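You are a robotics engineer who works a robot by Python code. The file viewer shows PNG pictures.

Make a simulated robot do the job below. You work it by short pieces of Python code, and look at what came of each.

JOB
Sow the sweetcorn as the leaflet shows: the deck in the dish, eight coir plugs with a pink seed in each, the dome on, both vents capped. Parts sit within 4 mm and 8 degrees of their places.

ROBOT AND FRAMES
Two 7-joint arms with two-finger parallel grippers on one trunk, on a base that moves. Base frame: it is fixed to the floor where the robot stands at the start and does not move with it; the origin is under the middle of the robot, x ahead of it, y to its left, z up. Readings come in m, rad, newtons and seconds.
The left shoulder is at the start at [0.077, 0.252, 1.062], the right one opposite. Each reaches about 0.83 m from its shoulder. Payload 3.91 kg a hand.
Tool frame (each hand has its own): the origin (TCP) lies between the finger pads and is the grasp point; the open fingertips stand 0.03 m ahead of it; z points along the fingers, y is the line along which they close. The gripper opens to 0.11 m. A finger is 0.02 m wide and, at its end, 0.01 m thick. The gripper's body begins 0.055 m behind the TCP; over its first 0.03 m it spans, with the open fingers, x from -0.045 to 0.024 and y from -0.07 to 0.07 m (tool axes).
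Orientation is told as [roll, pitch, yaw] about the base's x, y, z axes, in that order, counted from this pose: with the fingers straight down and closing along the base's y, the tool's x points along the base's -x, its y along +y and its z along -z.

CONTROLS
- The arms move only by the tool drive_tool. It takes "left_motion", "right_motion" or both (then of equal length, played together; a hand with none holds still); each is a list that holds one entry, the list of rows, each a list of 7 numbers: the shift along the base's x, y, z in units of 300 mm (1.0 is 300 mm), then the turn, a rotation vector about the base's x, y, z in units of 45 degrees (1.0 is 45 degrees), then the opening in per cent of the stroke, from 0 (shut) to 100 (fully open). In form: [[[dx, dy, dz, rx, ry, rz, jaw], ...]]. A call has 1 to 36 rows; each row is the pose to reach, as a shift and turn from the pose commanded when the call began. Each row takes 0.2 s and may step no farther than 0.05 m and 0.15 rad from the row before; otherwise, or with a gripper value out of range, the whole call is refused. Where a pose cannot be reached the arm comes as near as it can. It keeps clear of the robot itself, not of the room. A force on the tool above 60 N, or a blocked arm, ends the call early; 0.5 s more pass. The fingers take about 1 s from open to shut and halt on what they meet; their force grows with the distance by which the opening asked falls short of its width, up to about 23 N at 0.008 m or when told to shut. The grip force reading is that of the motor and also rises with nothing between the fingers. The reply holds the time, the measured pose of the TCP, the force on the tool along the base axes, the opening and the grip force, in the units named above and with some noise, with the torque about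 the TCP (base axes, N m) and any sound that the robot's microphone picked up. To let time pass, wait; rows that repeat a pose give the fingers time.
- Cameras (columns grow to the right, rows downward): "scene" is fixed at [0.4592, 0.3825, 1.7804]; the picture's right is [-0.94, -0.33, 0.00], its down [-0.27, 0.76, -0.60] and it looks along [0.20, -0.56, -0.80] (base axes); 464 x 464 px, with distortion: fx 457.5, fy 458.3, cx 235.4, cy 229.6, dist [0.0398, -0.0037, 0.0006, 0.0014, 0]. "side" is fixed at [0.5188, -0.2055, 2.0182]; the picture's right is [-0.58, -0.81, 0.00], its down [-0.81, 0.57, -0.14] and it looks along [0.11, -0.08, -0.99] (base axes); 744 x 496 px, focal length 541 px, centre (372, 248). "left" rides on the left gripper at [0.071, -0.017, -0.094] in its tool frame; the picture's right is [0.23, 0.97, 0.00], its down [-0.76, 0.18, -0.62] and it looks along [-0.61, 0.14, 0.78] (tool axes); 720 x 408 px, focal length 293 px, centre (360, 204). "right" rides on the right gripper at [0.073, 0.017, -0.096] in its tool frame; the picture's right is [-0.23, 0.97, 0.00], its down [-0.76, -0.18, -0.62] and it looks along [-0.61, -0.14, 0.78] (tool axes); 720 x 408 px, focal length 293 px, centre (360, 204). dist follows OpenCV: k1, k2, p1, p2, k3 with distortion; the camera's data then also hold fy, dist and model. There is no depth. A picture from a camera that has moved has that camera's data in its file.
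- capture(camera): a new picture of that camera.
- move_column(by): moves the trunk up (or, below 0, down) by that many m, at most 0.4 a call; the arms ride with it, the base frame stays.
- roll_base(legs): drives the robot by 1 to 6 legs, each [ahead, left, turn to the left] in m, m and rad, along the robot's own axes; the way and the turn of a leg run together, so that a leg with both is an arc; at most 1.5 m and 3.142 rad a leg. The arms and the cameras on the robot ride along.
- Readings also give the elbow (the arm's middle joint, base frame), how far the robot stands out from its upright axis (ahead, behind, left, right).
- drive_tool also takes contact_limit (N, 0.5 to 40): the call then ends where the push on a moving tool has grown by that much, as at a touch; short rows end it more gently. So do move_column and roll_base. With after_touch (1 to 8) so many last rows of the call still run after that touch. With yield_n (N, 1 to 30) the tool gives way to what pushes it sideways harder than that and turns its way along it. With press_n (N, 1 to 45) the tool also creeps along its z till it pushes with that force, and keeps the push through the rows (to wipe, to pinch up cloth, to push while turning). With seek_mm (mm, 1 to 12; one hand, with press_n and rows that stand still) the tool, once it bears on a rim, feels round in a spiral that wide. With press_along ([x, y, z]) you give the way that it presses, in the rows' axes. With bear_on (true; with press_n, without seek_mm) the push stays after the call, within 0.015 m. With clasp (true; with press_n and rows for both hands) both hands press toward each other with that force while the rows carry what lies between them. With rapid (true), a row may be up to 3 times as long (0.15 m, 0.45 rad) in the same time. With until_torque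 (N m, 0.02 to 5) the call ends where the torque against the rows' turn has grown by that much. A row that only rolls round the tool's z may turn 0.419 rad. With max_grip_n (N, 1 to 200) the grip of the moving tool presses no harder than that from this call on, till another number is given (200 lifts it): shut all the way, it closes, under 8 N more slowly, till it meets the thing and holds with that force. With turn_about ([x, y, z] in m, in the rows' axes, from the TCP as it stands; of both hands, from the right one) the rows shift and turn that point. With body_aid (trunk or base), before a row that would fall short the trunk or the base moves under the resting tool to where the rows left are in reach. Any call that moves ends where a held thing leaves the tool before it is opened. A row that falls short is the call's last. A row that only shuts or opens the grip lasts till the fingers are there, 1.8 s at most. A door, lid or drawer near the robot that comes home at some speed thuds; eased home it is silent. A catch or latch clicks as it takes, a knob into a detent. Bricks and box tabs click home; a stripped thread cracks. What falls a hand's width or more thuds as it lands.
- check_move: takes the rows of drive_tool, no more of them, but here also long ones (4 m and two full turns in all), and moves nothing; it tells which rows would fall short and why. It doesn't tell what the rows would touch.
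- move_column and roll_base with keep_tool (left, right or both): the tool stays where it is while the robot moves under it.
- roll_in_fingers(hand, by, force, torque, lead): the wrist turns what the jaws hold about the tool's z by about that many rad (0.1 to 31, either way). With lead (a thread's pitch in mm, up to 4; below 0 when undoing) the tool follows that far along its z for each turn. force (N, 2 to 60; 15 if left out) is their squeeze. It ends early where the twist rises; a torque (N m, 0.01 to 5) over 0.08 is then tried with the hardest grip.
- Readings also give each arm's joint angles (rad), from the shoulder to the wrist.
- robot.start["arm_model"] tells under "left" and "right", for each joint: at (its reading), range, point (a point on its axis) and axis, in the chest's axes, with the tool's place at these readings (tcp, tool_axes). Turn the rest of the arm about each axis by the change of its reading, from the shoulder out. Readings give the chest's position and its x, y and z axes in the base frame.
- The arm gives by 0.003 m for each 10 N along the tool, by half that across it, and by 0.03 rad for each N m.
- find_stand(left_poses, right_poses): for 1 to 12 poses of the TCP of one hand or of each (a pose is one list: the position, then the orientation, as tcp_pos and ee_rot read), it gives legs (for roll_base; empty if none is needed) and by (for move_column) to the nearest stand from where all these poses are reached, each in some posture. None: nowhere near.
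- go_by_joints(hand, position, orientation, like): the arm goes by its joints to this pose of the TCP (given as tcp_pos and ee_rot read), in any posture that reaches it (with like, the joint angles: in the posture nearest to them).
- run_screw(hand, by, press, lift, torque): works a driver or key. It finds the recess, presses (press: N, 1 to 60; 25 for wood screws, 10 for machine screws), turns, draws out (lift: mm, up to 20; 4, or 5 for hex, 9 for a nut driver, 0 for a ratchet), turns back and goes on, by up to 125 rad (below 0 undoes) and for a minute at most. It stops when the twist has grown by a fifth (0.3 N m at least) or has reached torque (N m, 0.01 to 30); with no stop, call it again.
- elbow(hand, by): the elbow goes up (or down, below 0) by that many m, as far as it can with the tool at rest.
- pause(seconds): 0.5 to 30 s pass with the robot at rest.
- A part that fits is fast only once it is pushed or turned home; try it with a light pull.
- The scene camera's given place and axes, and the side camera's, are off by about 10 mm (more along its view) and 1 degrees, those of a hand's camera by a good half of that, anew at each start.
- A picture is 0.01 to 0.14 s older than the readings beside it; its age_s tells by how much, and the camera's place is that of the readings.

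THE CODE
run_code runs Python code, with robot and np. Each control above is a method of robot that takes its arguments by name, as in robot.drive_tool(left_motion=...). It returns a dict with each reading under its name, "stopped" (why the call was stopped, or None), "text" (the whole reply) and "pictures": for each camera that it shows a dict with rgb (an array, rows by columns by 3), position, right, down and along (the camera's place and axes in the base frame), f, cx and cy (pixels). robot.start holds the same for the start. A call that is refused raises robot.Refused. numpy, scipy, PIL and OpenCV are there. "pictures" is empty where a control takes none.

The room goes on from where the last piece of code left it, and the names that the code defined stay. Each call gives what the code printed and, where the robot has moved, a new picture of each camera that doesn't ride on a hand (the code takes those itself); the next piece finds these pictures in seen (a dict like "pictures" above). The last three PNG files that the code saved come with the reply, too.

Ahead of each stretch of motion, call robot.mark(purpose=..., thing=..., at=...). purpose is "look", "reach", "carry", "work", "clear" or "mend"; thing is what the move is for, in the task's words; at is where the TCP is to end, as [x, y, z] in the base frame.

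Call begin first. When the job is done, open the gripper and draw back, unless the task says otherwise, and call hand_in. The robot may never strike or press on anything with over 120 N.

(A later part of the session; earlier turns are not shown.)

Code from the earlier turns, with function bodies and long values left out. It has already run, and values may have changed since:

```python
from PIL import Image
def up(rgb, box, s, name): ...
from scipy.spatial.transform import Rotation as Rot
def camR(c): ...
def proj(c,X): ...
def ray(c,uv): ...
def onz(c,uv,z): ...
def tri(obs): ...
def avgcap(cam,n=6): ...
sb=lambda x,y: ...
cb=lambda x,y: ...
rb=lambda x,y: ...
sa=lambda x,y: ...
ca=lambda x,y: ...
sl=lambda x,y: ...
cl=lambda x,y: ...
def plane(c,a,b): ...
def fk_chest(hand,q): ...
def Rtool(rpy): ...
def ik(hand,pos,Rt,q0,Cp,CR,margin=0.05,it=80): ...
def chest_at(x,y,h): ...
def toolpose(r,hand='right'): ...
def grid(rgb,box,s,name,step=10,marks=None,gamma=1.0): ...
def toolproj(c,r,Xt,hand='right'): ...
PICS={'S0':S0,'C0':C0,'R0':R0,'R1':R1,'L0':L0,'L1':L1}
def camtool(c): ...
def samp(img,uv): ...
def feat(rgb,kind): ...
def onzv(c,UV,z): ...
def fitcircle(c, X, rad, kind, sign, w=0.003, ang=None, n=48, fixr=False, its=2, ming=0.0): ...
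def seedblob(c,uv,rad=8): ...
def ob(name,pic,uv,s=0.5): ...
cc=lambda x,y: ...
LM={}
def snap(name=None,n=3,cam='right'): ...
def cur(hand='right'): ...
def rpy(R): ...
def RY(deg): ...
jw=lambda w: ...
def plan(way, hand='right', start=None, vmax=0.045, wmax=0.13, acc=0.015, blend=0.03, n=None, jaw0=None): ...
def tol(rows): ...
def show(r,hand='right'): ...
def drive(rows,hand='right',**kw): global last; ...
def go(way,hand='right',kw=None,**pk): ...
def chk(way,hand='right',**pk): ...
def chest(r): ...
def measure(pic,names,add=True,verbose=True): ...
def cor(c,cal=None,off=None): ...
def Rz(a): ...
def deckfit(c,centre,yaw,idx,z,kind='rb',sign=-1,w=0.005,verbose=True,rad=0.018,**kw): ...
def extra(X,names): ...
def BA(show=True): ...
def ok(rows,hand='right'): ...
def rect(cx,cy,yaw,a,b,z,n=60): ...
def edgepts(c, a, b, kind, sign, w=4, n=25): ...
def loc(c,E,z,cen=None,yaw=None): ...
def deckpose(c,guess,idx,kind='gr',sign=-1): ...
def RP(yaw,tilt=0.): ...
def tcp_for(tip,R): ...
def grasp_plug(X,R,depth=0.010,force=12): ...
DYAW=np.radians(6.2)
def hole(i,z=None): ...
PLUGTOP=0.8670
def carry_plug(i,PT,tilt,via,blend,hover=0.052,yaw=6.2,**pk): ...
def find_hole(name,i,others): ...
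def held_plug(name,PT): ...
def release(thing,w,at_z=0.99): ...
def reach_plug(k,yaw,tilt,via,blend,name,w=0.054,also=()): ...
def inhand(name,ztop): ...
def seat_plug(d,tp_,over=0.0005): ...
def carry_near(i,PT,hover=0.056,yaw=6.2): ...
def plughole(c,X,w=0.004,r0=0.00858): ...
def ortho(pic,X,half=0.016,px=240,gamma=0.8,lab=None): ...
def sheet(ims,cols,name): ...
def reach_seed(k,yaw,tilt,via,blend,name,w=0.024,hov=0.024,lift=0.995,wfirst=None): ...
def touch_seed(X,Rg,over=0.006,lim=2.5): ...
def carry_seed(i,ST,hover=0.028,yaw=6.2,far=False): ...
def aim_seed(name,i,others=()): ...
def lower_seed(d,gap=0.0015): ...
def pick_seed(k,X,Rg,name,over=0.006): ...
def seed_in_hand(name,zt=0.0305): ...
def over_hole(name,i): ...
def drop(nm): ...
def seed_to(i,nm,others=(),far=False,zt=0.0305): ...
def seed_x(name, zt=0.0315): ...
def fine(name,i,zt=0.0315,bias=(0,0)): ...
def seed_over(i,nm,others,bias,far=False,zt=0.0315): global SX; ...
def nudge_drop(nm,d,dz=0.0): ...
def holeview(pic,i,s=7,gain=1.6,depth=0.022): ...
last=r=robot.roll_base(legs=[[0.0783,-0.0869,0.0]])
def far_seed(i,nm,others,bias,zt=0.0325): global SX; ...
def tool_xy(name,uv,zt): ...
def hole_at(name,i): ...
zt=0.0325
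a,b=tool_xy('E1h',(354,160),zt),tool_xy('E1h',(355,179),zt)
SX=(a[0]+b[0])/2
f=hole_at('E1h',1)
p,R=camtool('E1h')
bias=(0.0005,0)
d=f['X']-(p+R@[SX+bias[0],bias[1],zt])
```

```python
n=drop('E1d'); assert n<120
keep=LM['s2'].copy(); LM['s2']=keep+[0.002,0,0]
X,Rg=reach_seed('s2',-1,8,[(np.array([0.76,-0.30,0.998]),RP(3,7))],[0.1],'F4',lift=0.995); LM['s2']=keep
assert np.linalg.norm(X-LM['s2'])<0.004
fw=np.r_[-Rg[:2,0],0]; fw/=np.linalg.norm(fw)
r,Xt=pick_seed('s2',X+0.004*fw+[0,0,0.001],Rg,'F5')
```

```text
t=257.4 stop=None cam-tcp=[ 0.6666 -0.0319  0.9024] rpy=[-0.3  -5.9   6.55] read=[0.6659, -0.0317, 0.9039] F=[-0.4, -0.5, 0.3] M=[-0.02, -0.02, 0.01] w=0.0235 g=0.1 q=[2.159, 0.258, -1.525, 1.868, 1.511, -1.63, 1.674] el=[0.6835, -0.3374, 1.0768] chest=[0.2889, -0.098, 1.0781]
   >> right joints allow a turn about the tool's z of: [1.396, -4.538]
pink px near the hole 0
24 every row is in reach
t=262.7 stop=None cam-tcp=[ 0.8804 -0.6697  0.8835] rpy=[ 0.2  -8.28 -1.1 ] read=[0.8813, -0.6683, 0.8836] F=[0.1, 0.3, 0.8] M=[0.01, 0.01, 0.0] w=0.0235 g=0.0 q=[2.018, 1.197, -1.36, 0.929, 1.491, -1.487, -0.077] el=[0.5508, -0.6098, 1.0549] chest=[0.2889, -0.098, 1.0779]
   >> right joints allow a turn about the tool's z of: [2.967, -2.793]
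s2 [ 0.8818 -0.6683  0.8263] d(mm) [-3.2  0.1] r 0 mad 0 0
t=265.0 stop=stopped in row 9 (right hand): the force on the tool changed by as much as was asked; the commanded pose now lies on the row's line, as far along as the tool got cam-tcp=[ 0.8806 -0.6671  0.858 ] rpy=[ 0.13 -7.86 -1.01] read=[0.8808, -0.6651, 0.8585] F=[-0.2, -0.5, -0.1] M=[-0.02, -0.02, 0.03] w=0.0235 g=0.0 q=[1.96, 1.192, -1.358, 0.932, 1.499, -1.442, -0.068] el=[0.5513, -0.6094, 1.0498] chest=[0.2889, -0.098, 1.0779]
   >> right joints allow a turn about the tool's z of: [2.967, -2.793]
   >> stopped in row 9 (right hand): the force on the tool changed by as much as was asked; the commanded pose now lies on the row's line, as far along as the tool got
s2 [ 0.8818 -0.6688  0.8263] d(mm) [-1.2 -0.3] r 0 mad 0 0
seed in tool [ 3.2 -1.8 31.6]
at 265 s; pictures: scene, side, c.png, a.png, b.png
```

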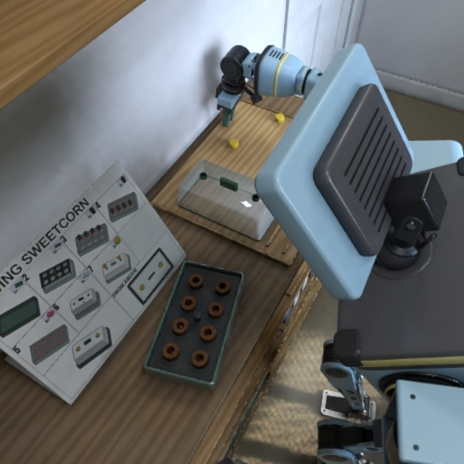

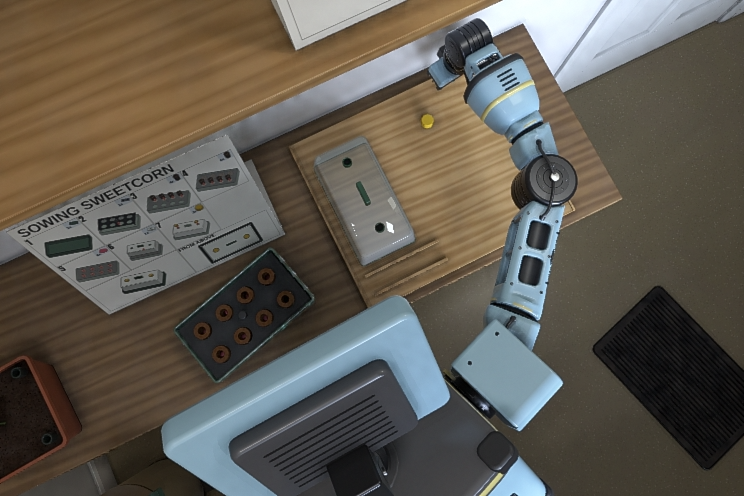

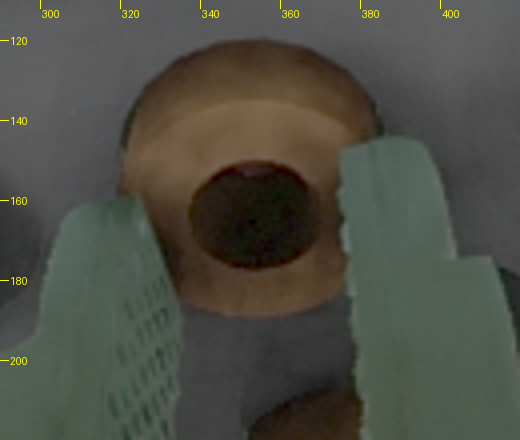

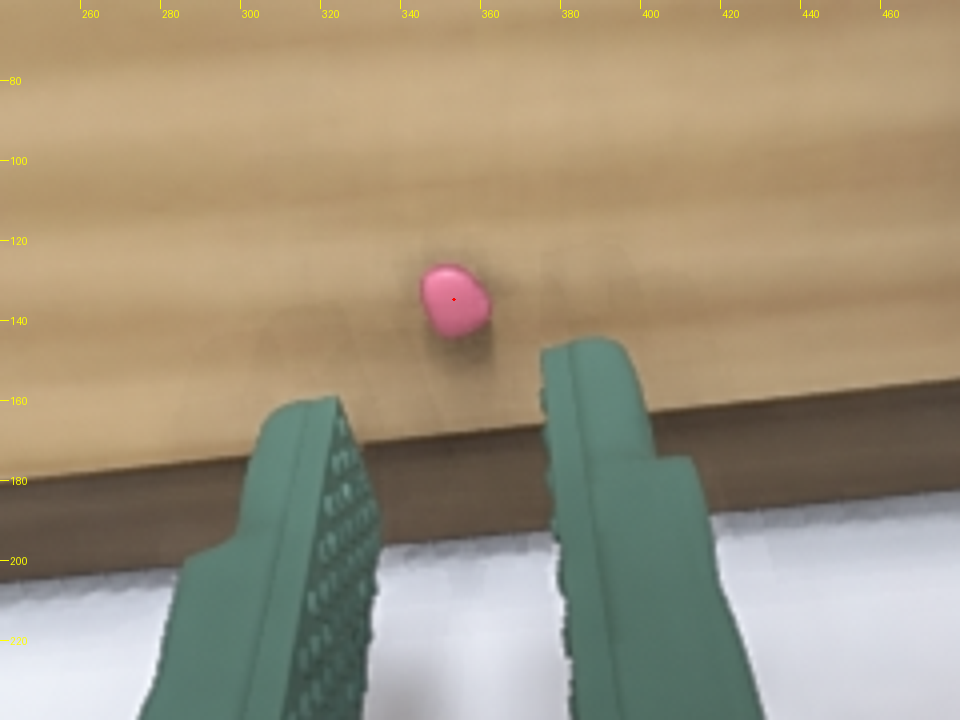

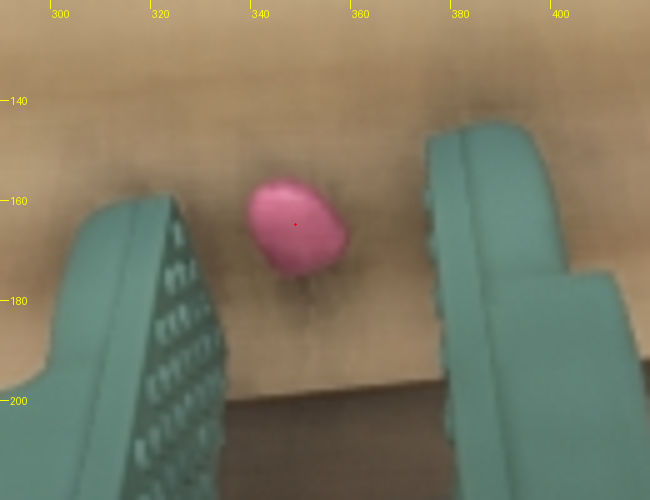

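```python
r=drive([[0,0,0,0,0,0,0]],max_grip_n=8); assert 0.006<r['right_width']<0.013
snap('E0g'); grid(PICS['E0g']['rgb'],(290,120,420,220),6,'c.png',step=20,gamma=0.8)
zt=0.0325; seed_in_hand('E0g',zt); SX=seed_x('E0g',zt); print(SX*1000); assert abs(SX)<0.006
r=carry_seed(0,np.array([SX,0,zt-0.001]),far=True,hover=0.023); assert 0.006<r['right_width']<0.013
snap('E0h',8); f=hole_at('E0h',0); grid(PICS['E0h']['rgb'],(280,70,550,240),5,'a.png',step=20,gamma=0.45,marks=[(f['E'],'lime')])
```

```text
t=266.3 stop=None cam-tcp=[ 0.88   -0.6677  0.8586] rpy=[ 0.12 -7.87 -1.12] read=[0.8804, -0.6662, 0.86] F=[0.4, -0.8, 0.8] M=[0.02, 0.01, -0.03] w=0.0078 g=15.8 q=[1.96, 1.19, -1.356, 0.927, 1.499, -1.442, -0.072] el=[0.5513, -0.6094, 1.0498] chest=[0.289, -0.098, 1.0779]
   >> right joints allow a turn about the tool's z of: [2.967, -2.793]
seed in tool [ 3.9 -1.  32.5] pinkness 92
seed edges [[-2.3, 8.8], [-2.5, 8.8], [-2.5, 8.5], [-2.0, 8.0]]
3.125
23 every row is in reach
t=271.4 stop=None cam-tcp=[ 0.6756 -0.0896  0.9242] rpy=[-0.04 -7.97  6.04] read=[0.676, -0.0887, 0.9246] F=[0.5, -0.1, 0.6] M=[-0.01, 0.01, 0.01] w=0.0078 g=15.7 q=[2.182, 0.435, -1.487, 2.012, 1.52, -1.66, 1.648] el=[0.6791, -0.3979, 1.0894] chest=[0.2879, -0.0973, 1.0792]
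   >> right joints allow a turn about the tool's z of: [1.396, -4.538]
target d [-0.6  0.1  0. ] mad 0.07
at 271 s; pictures: scene, side, c.png, a.png
```

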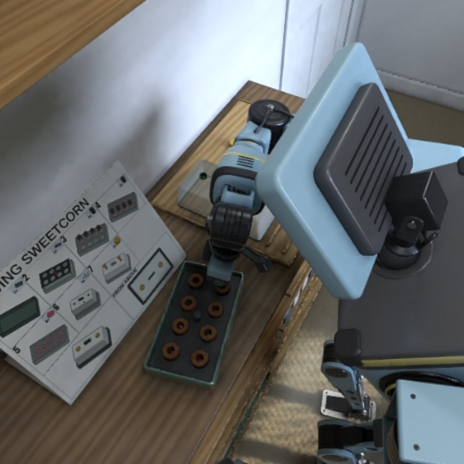

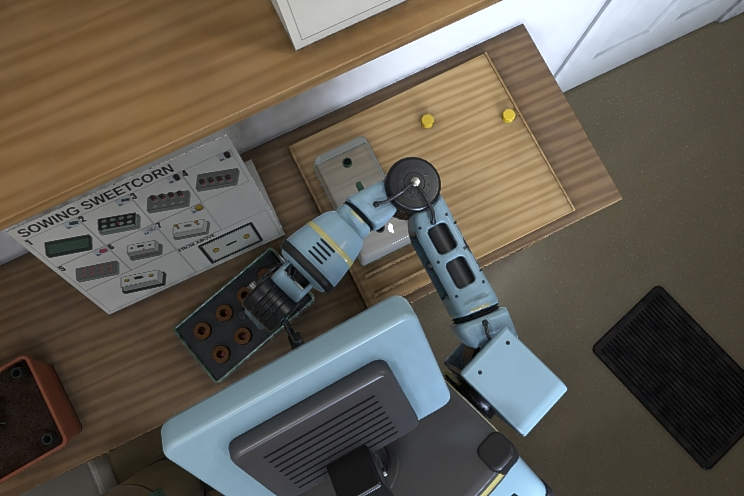

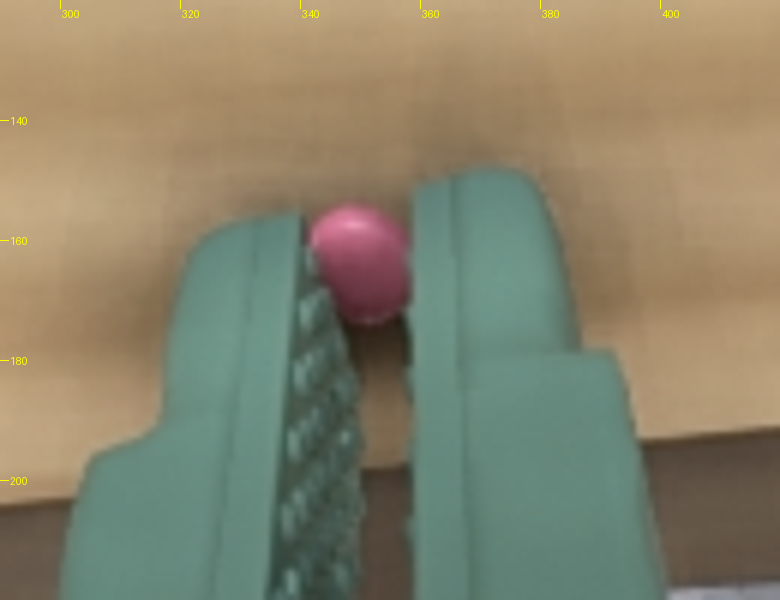

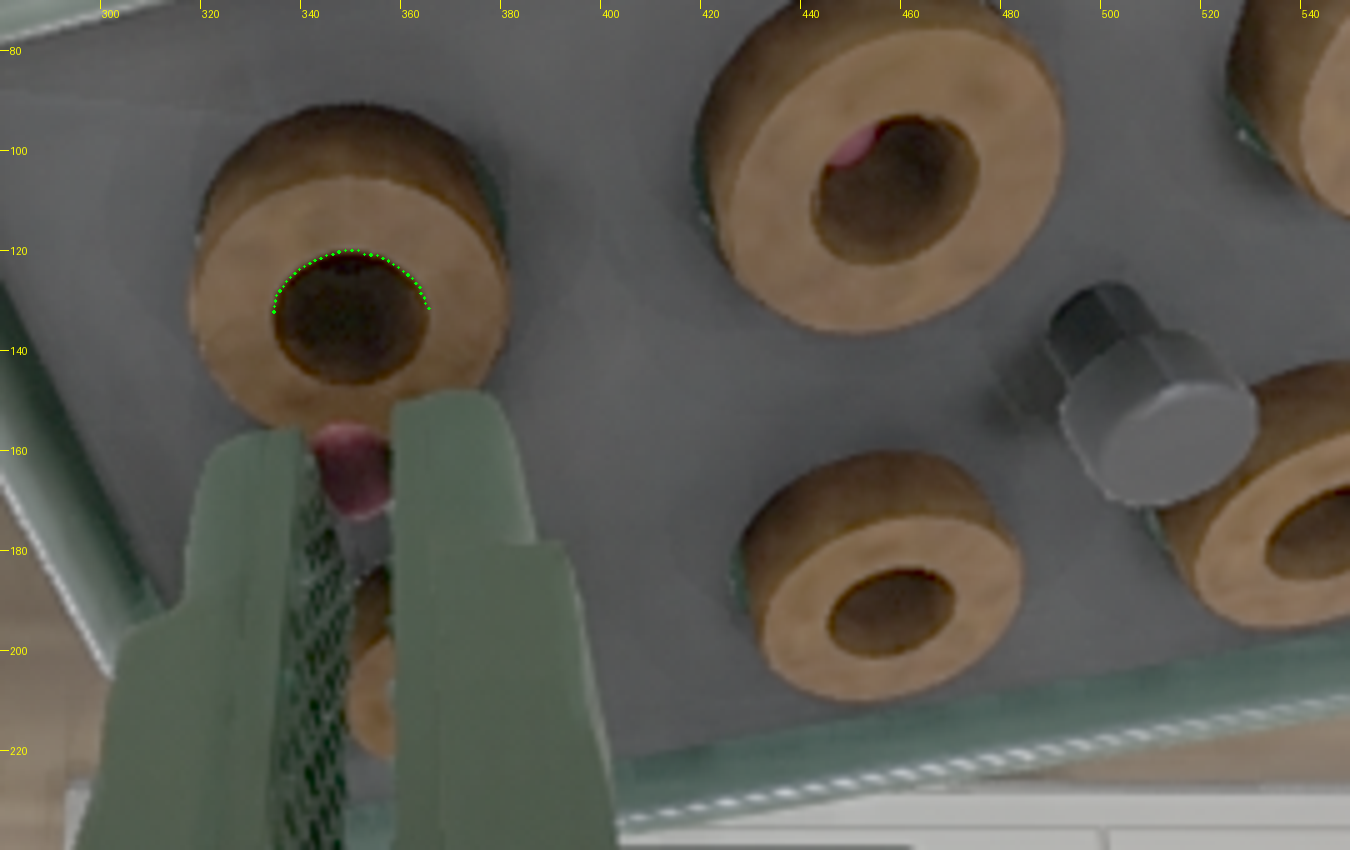

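```python
p,R=camtool('E0h'); bias=(-0.0005,0); d=f['X']-(p+R@[SX+bias[0],bias[1],zt]); print(d*1000)
lower_seed(d-[0,0,0.002],gap=0.0007); d2=fine('E0o',0,zt=zt,bias=bias)
```

```text
[ -1.5986  -0.7094 -24.6185]
t=272.9 stop=None cam-tcp=[ 0.6755 -0.0905  0.9024] rpy=[-0.08 -7.95  6.08] read=[0.675, -0.0887, 0.9032] F=[0.0, -0.3, -0.4] M=[-0.01, 0.04, -0.01] w=0.0078 g=15.8 q=[2.143, 0.438, -1.513, 2.025, 1.471, -1.635, 1.655] el=[0.6796, -0.3963, 1.0734] chest=[0.2879, -0.0974, 1.0792]
   >> right joints allow a turn about the tool's z of: [1.396, -4.538]
outer radii [17.8 18.  18.  18.  18.2 18.4 18.6 19.  19.6 20.2 20.8 20.2 19.8 19.  18.8 18.8 18.6 18.4]
hole-seed [-1.3  0.1 -2.9] tool [ 1.3  0.2 -0.2] mad 0.09
at 273 s; pictures: scene, side, b.png
```

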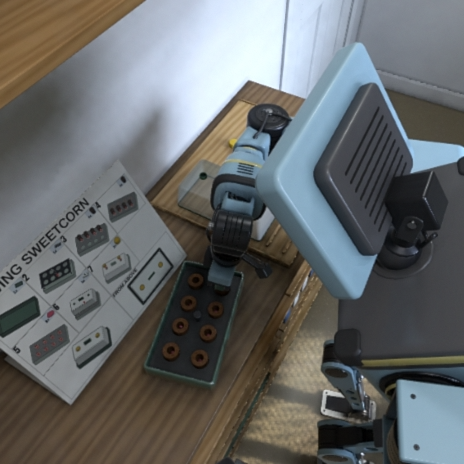

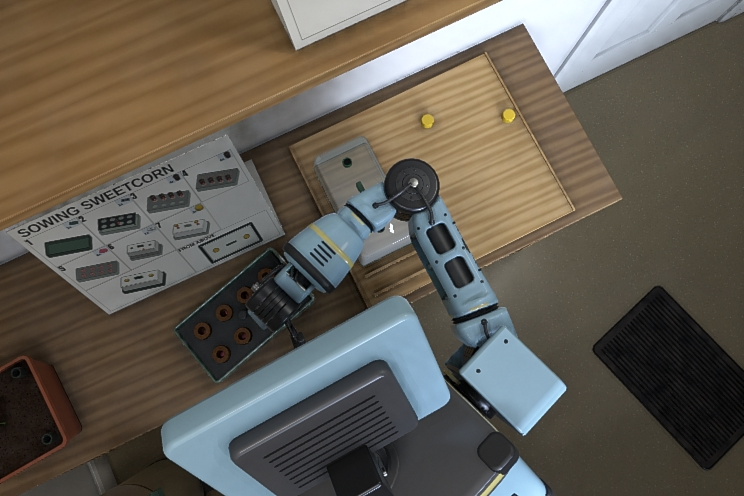

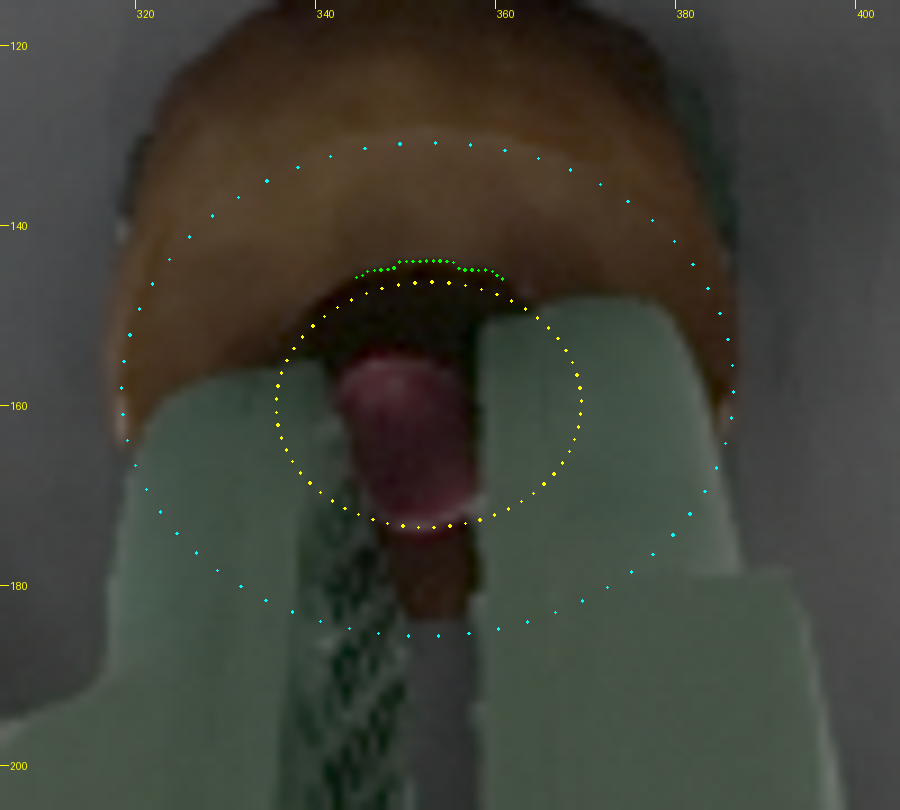

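```python
n=nudge_drop('E0d',np.array([-0.0012,0.0,0]))
snap('E0d',10); grid(PICS['E0d']['rgb']*1.5,(290,100,520,220),6,'a.png',step=20,gamma=0.45)
```

```text
t=273.4 stop=None cam-tcp=[ 0.6734 -0.0903  0.9023] rpy=[-0.09 -8.03  6.03] read=[0.6728, -0.0877, 0.9044] F=[0.4, 0.3, -0.7] M=[0.02, 0.01, -0.01] w=0.0078 g=16.2 q=[2.143, 0.438, -1.513, 2.03, 1.471, -1.637, 1.662] el=[0.6796, -0.3963, 1.0734] chest=[0.2879, -0.0974, 1.0792]
   >> right joints allow a turn about the tool's z of: [1.396, -4.538]
t=274.0 stop=None cam-tcp=[ 0.6734 -0.0903  0.9023] rpy=[-0.1  -8.03  6.03] read=[0.6727, -0.0877, 0.9044] F=[0.5, 0.6, -0.2] M=[0.0, -0.01, -0.02] w=0.0235 g=0.0 q=[2.143, 0.436, -1.513, 2.03, 1.471, -1.637, 1.662] el=[0.6796, -0.3963, 1.0734] chest=[0.2879, -0.0974, 1.0792]
   >> right joints allow a turn about the tool's z of: [1.396, -4.538]
pink px near the hole 0
at 274 s; pictures: scene, side, c.png, a.png
```

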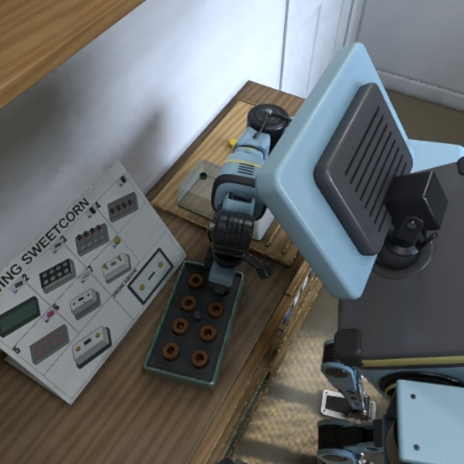

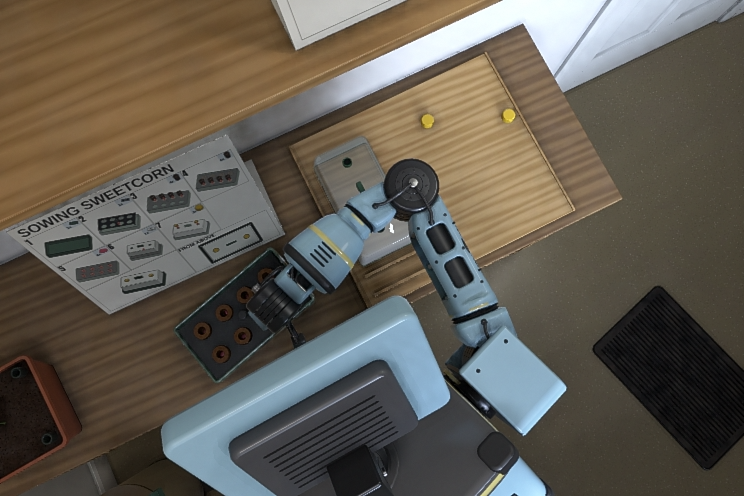

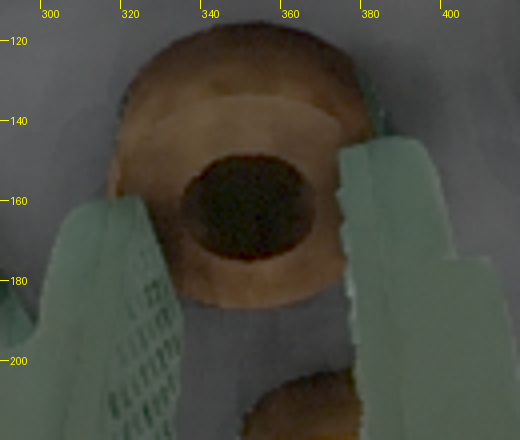

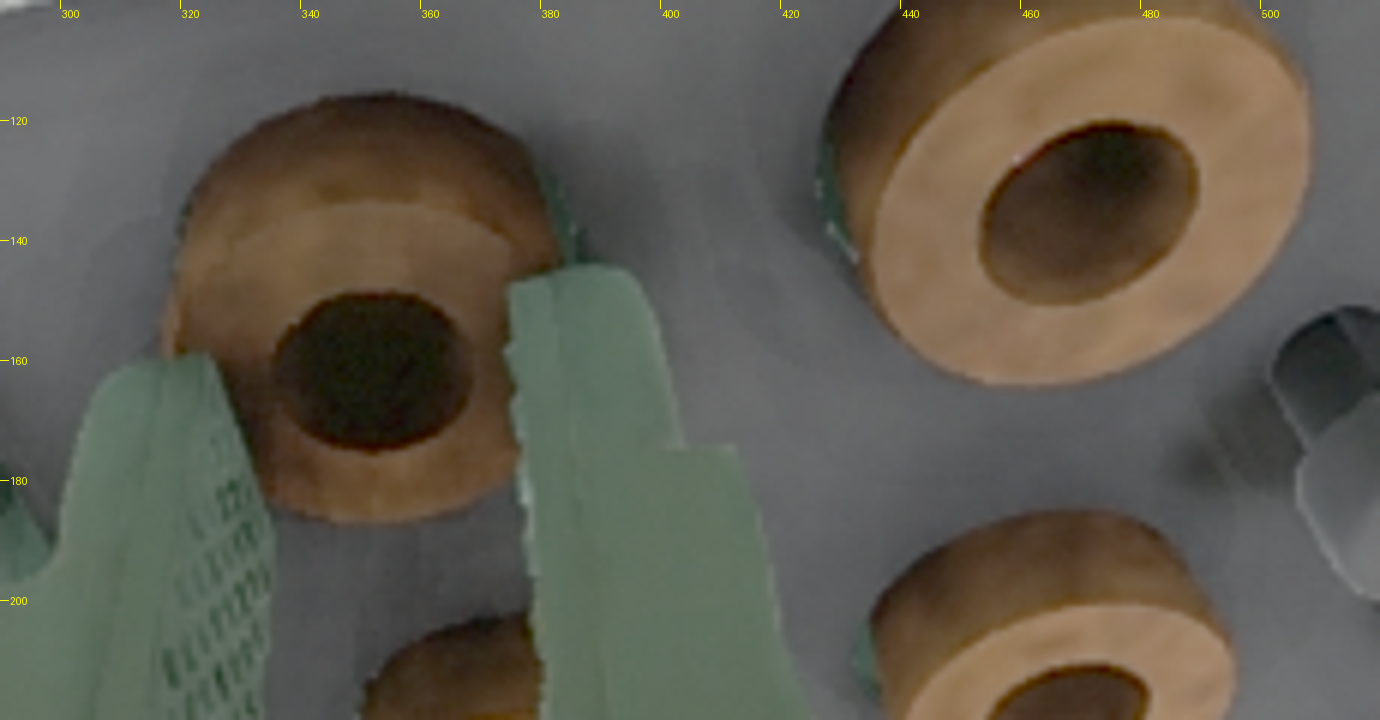

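```python
p,R=cur(); Rg=RP(6.2,-13); P6=hole(6,PLUGTOP)+[-0.001,-0.0006,0]; hv=tcp_for(P6+[0,0,0.05],Rg)
rows=plan([([p[0]+0.004,p[1],0.955],None,jw(0.035)),(hv,Rg,jw(0.046))],vmax=0.035,acc=0.008,blend=0.035); k_,t_=ok(rows); print(len(rows),t_); assert k_
robot.mark(purpose='mend',thing='seed standing on edge in its coir plug',at=[float(a) for a in tcp_for(P6-[0,0,0.01],Rg)])
drive(rows); snap('G1',10)
grid(PICS['G1']['rgb']*1.2,(40,0,540,220),2.8,'a.png',step=20,gamma=0.5)
ims=[]
for i in range(8):
    try: ims.append(ortho(dict(cor('G1'),rgb=PICS['G1']['rgb']*1.6),hole(i,PLUGTOP-0.018),half=0.018,px=300,gamma=0.5,lab=str(i)))
    except Exception as e: print(i,e)
sheet([ims[i] for i in (7,6,5,4,3,2,1,0)],4,'b.png')
```

```text
9 every row is in reach
t=276.4 stop=None cam-tcp=[0.7344 0.0323 0.9493] rpy=[-0.05 12.97  6.27] read=[0.7339, 0.0334, 0.9515] F=[0.3, -0.1, -0.3] M=[0.0, -0.02, 0.01] w=0.0456 g=0.1 q=[2.19, -0.019, -1.426, 1.112, 1.777, -1.805, 1.248] el=[0.6693, -0.2473, 1.0883] chest=[0.2893, -0.0974, 1.0745]
   >> right joints allow a turn about the tool's z of: [1.745, -4.189]
at 276 s; pictures: scene, side, a.png, b.png
```

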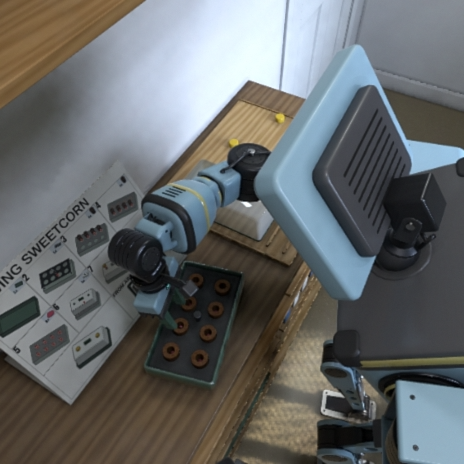

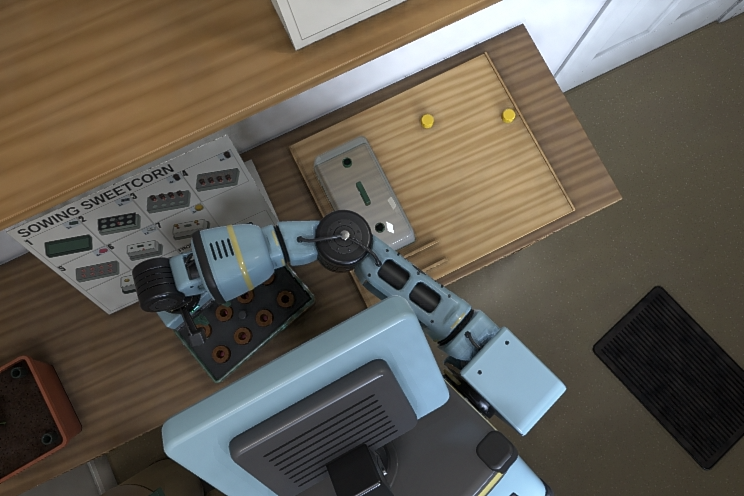

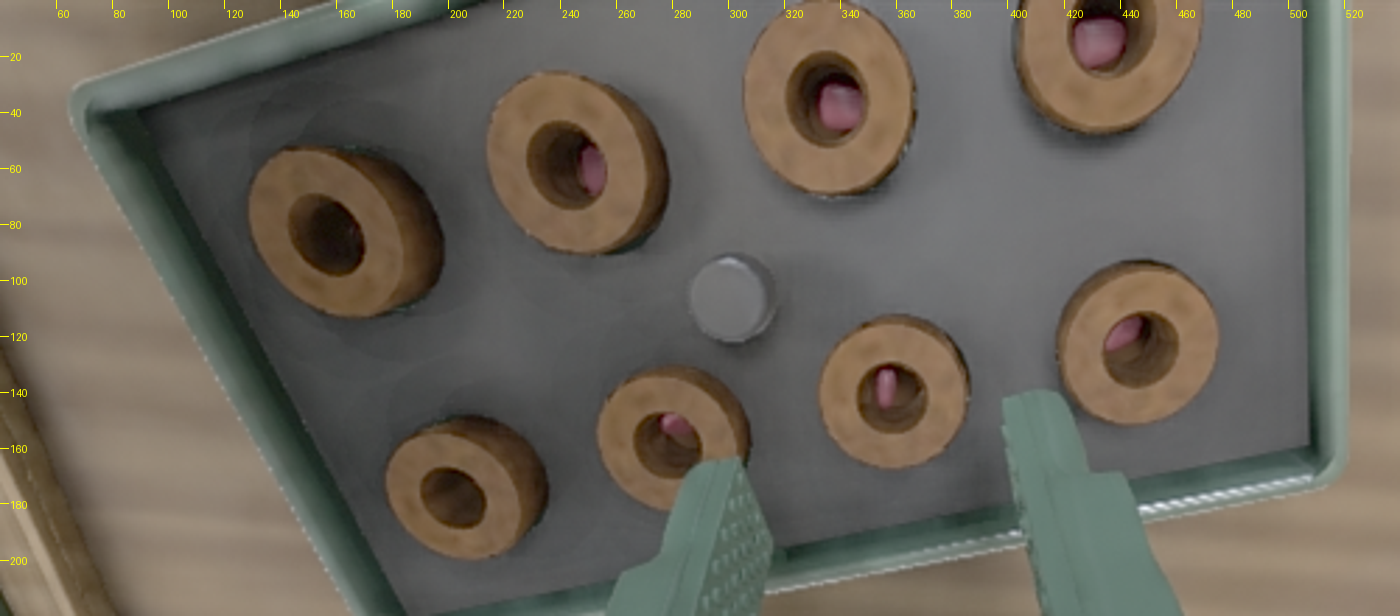

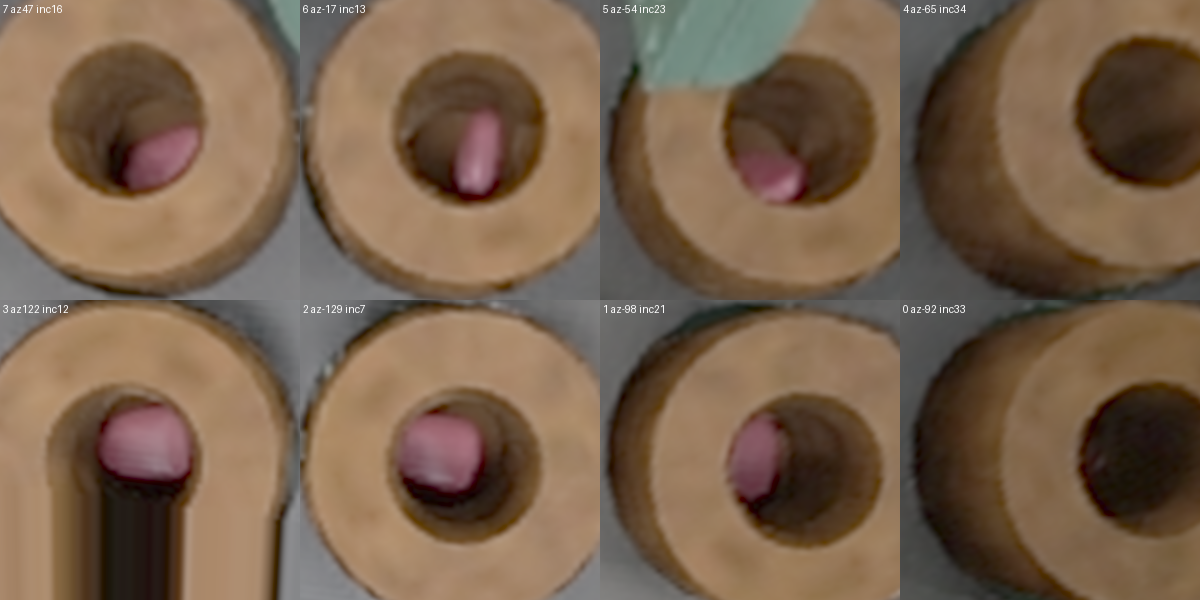

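```python
snap('G2'); c=cor('G2')
Image.fromarray(np.asarray(PICS['G2']['rgb']).astype(np.uint8)).resize((1440,816),Image.BICUBIC).save('a.png')
ortho('G2',P6,half=0.02,px=600).save('b.png')
print(cur(),P6,Rg)
```

```text
(array([0.7344, 0.0323, 0.9493]), array([[-0.9686, -0.1094, -0.2231],
       [-0.1064,  0.994 , -0.0254],
       [ 0.2245, -0.0008, -0.9745]])) [0.7268 0.0318 0.867 ] [[-0.9687 -0.108  -0.2236]
 [-0.1052  0.9942 -0.0243]
 [ 0.225   0.     -0.9744]]
at 276 s; pictures: a.png, b.png
```

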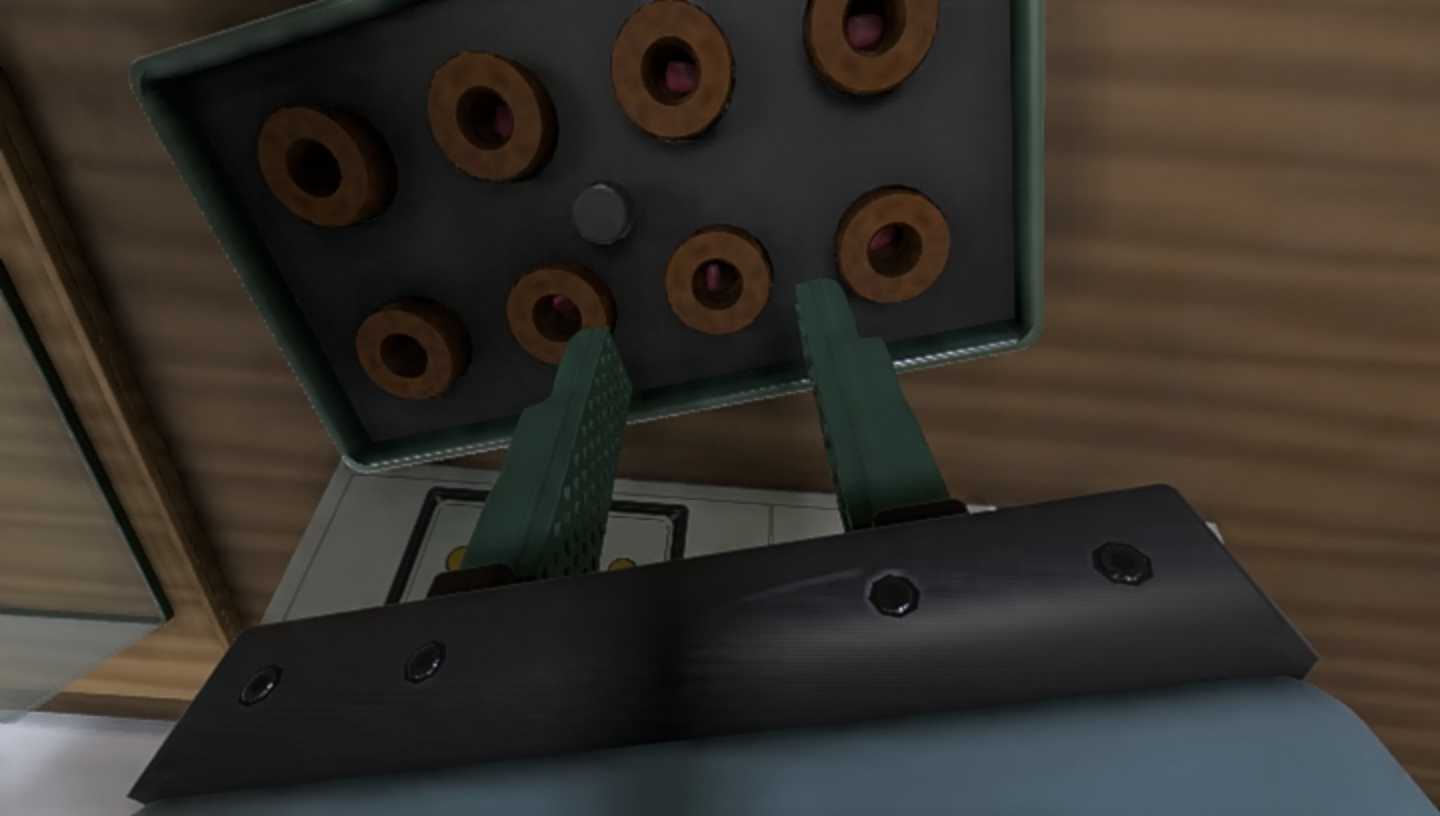

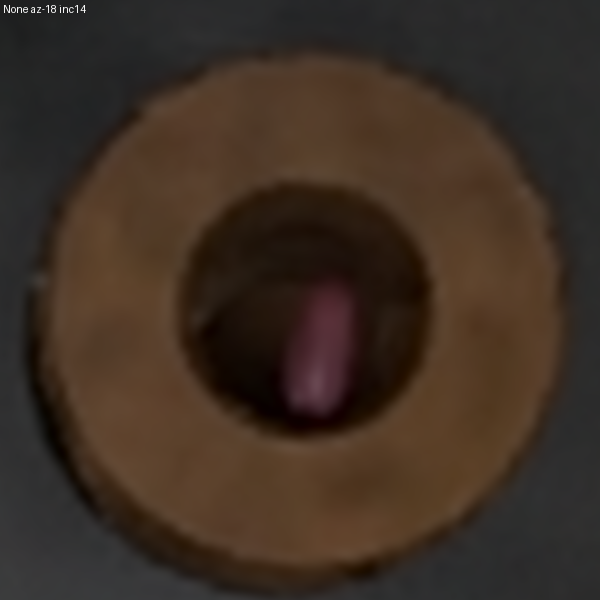

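```python
f=plughole(cor('G2'),P6); X6=f['X'].copy(); print(X6)
p,R=cur()
tg=tcp_for(X6+[0,0,-0.010]+Rg[:,2]*[1,1,0]*0.006,Rg); print(tg)
# check the later path first
up=tg+[0,0,0.085]
for ang in (-38,):
    Rt=Rot.from_rotvec(Rz(DYAW)@np.array([1,0,0])*np.radians(ang)).as_matrix()@Rg
    for sh in (0,-0.03,-0.06):
        rows=plan([(tg,Rg,0),(up,Rg,0),(up+[0,sh,0.015],Rt,0)],vmax=0.03)
        print(ang,sh,len(rows),ok(rows))
print(DYAW)
```

```text
hole d [-0.4 -0.5  0. ] mad 0.1 free r 8.44
[0.7264 0.0313 0.867 ]
[0.7325 0.0319 0.8896]
-38 0 10 (False, "right hand would fall short: row 7, 8, 9, 10 (row 7: the arm would meet the robot's body; short by 0.003 m and 0.122 rad; no clear posture reaches the last pose from here; it does with the base 0.071 m ahead and 0.071 to the left; it does with the tool turned by [0.524, -0.017, -0.087] rad about the base axes; with body_aid the robot looks for a place from which the rows are in reach)")
-38 -0.03 10 (False, "right hand would fall short: row 8, 9, 10 (row 8: the arm would meet the robot's body; short by 0.009 m and 0.175 rad; no clear posture reaches the last pose from here; it does with the base 0.071 m ahead and 0.071 to the left; it does with the tool turned by [0.192, -0.157, 0.087] rad about the base axes; with body_aid the robot looks for a place from which the rows are in reach)")
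-38 -0.06 10 (False, "right hand would fall short: row 8, 9, 10 (row 8: the arm would meet the robot's body; short by 0.004 m and 0.052 rad; no clear posture reaches the last pose from here; it does with the base 0.1 m ahead and 0.0 to the left; it does with the tool turned by [0.262, -0.017, -0.052] rad about the base axes; with body_aid the robot looks for a place from which the rows are in reach)")
0.10821041362364843
at 276 s; pictures: scene, side
```

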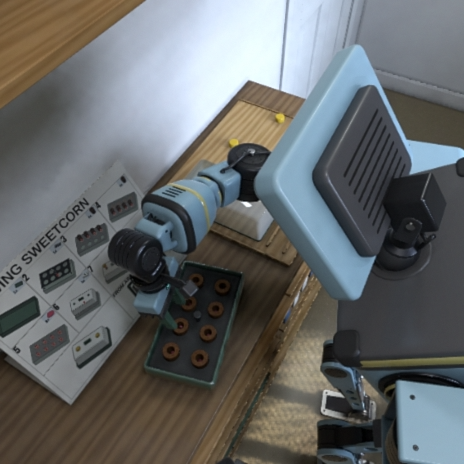

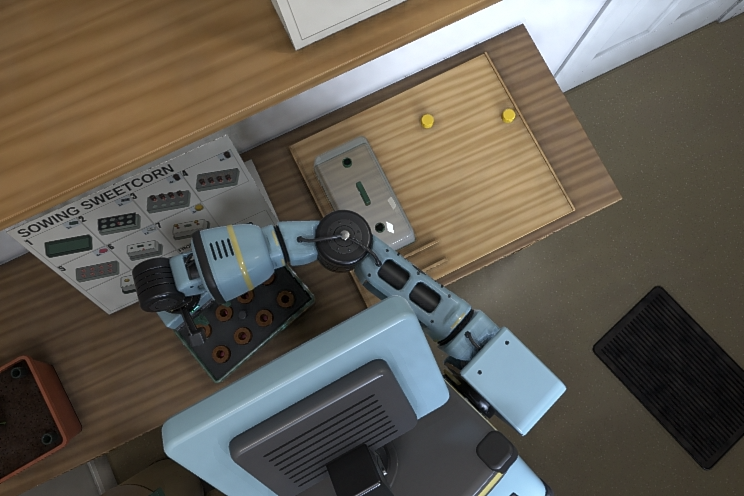

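```python
ax=Rz(DYAW)@np.array([1,0,0])
for ang in (-38,-45):
    Rt=Rot.from_rotvec(ax*np.radians(ang)).as_matrix()@Rg
    for sh,dz,dx in ((-0.10,0.02,0),(-0.13,0.03,0),(-0.16,0.03,0),(-0.13,0.0,0),(-0.13,0.03,-0.03)):
        up=tg+[0,0,0.07]
        rows=plan([(tg,Rg,0),(up,Rg,0),(up+[dx,sh,dz],Rt,0)],vmax=0.03)
        o=ok(rows); print(ang,sh,dz,dx,len(rows),o[0],o[1][:150])
print(last['text'])
```

```text
-38 -0.1 0.02 0 10 True every row is in reach
-38 -0.13 0.03 0 10 True every row is in reach
-38 -0.16 0.03 0 10 True every row is in reach
-38 -0.13 0.0 0 10 True every row is in reach
-38 -0.13 0.03 -0.03 10 True every row is in reach
-45 -0.1 0.02 0 11 False right hand would fall short: row 10, 11 (row 10: the arm would meet the robot's body; short by 0.01 m and 0.087 rad; the last pose is in reach with th
-45 -0.13 0.03 0 11 True every row is in reach
-45 -0.16 0.03 0 11 True every row is in reach
-45 -0.13 0.0 0 11 True every row is in reach
-45 -0.13 0.03 -0.03 11 True every row is in reach
clock: 276.4
left_tcp_pos: [0.5032, 0.3363, 1.0122]
left_ee_rot: [0.0, -0.004, -0.087]
left_ft_force: [0.0, -0.5, 0.2]
left_moment: [0.02, 0.0, -0.04]
left_width: 0.11
left_grip_force: 0.1
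left_joint angles: [2.016, 1.45, -0.949, 2.238, -1.255, 1.967, -2.564]
left_elbow: [0.265, 0.4862, 1.075]
right_tcp_pos: [0.7339, 0.0334, 0.9515]
right_ee_rot: [-0.002, 0.227, 0.109]
right_ft_force: [0.3, -0.1, -0.3]
right_moment: [0.0, -0.02, 0.01]
right_width: 0.0456
right_grip_force: 0.1
right_joint angles: [2.19, -0.019, -1.426, 1.112, 1.777, -1.805, 1.248]
right_elbow: [0.6693, -0.2473, 1.0883]
right joints allow a turn about the tool's z of: [1.745, -4.189]
trunk travel left (down, up): [-0.33, 0.185]
robot x, y, heading: [0.2325, -0.1126, 0.182]
stands out: [0.619, 0.311, 0.65, 0.308]
chest position: [0.2893, -0.0974, 1.0745]
chest axes: [[0.8333, 0.1528, -0.5313], [-0.1803, 0.9836, 0.0], [0.5226, 0.0958, 0.8472]]
at 276 s; pictures: scene, side
```

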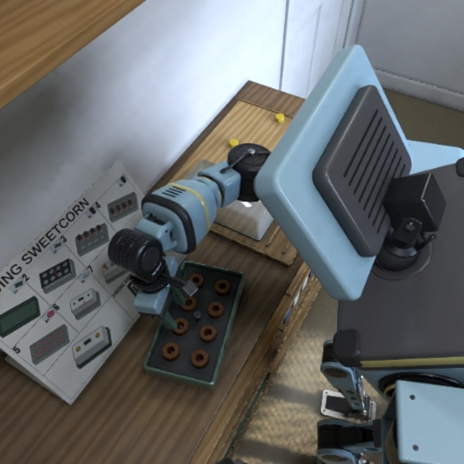

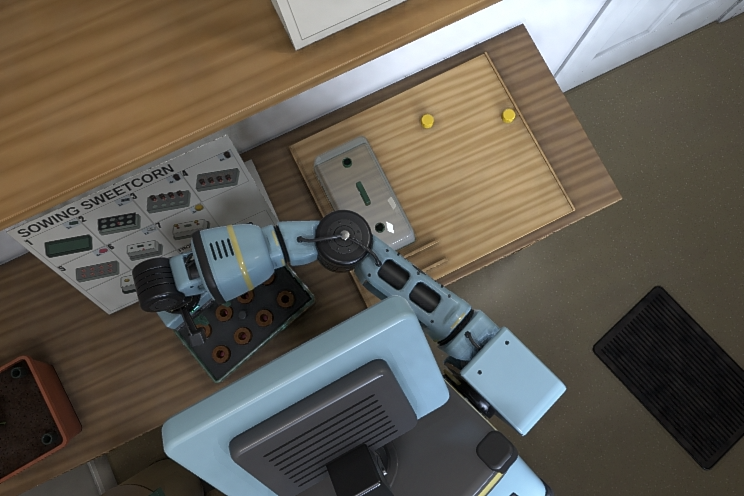

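```python
robot.mark(purpose='mend',thing='coir plug with the seed on edge',at=[float(a) for a in tg])
rows=plan([(tg,Rg,jw(0.046))],vmax=0.014,acc=0.005)
r=drive(rows,contact_limit=3)
snap('G3'); p,R=camtool('G3'); f=plughole(cor('G3'),X6); print(p,(R.T@(f['X']-p)*1000).round(1))
Image.fromarray(np.asarray(PICS['G3']['rgb']).astype(np.uint8)).resize((1440,816),Image.BICUBIC).save('a.png')
```

```text
t=279.3 stop=None cam-tcp=[0.7339 0.0328 0.8899] rpy=[-0.12 12.94  6.1 ] read=[0.7323, 0.0328, 0.8896] F=[-0.9, -0.1, -0.3] M=[0.01, 0.0, -0.01] w=0.0456 g=0.0 q=[2.094, -0.002, -1.482, 1.15, 1.716, -1.714, 1.243] el=[0.6716, -0.2518, 1.0527] chest=[0.2888, -0.0977, 1.0779]
   >> right joints allow a turn about the tool's z of: [1.745, -4.189]
hole d [0.7 1.1 0. ] mad 0.09 free r 8.68
[0.7339 0.0328 0.8899] [ 1.5  0.4 23.9]
at 279 s; pictures: scene, side, a.png
```

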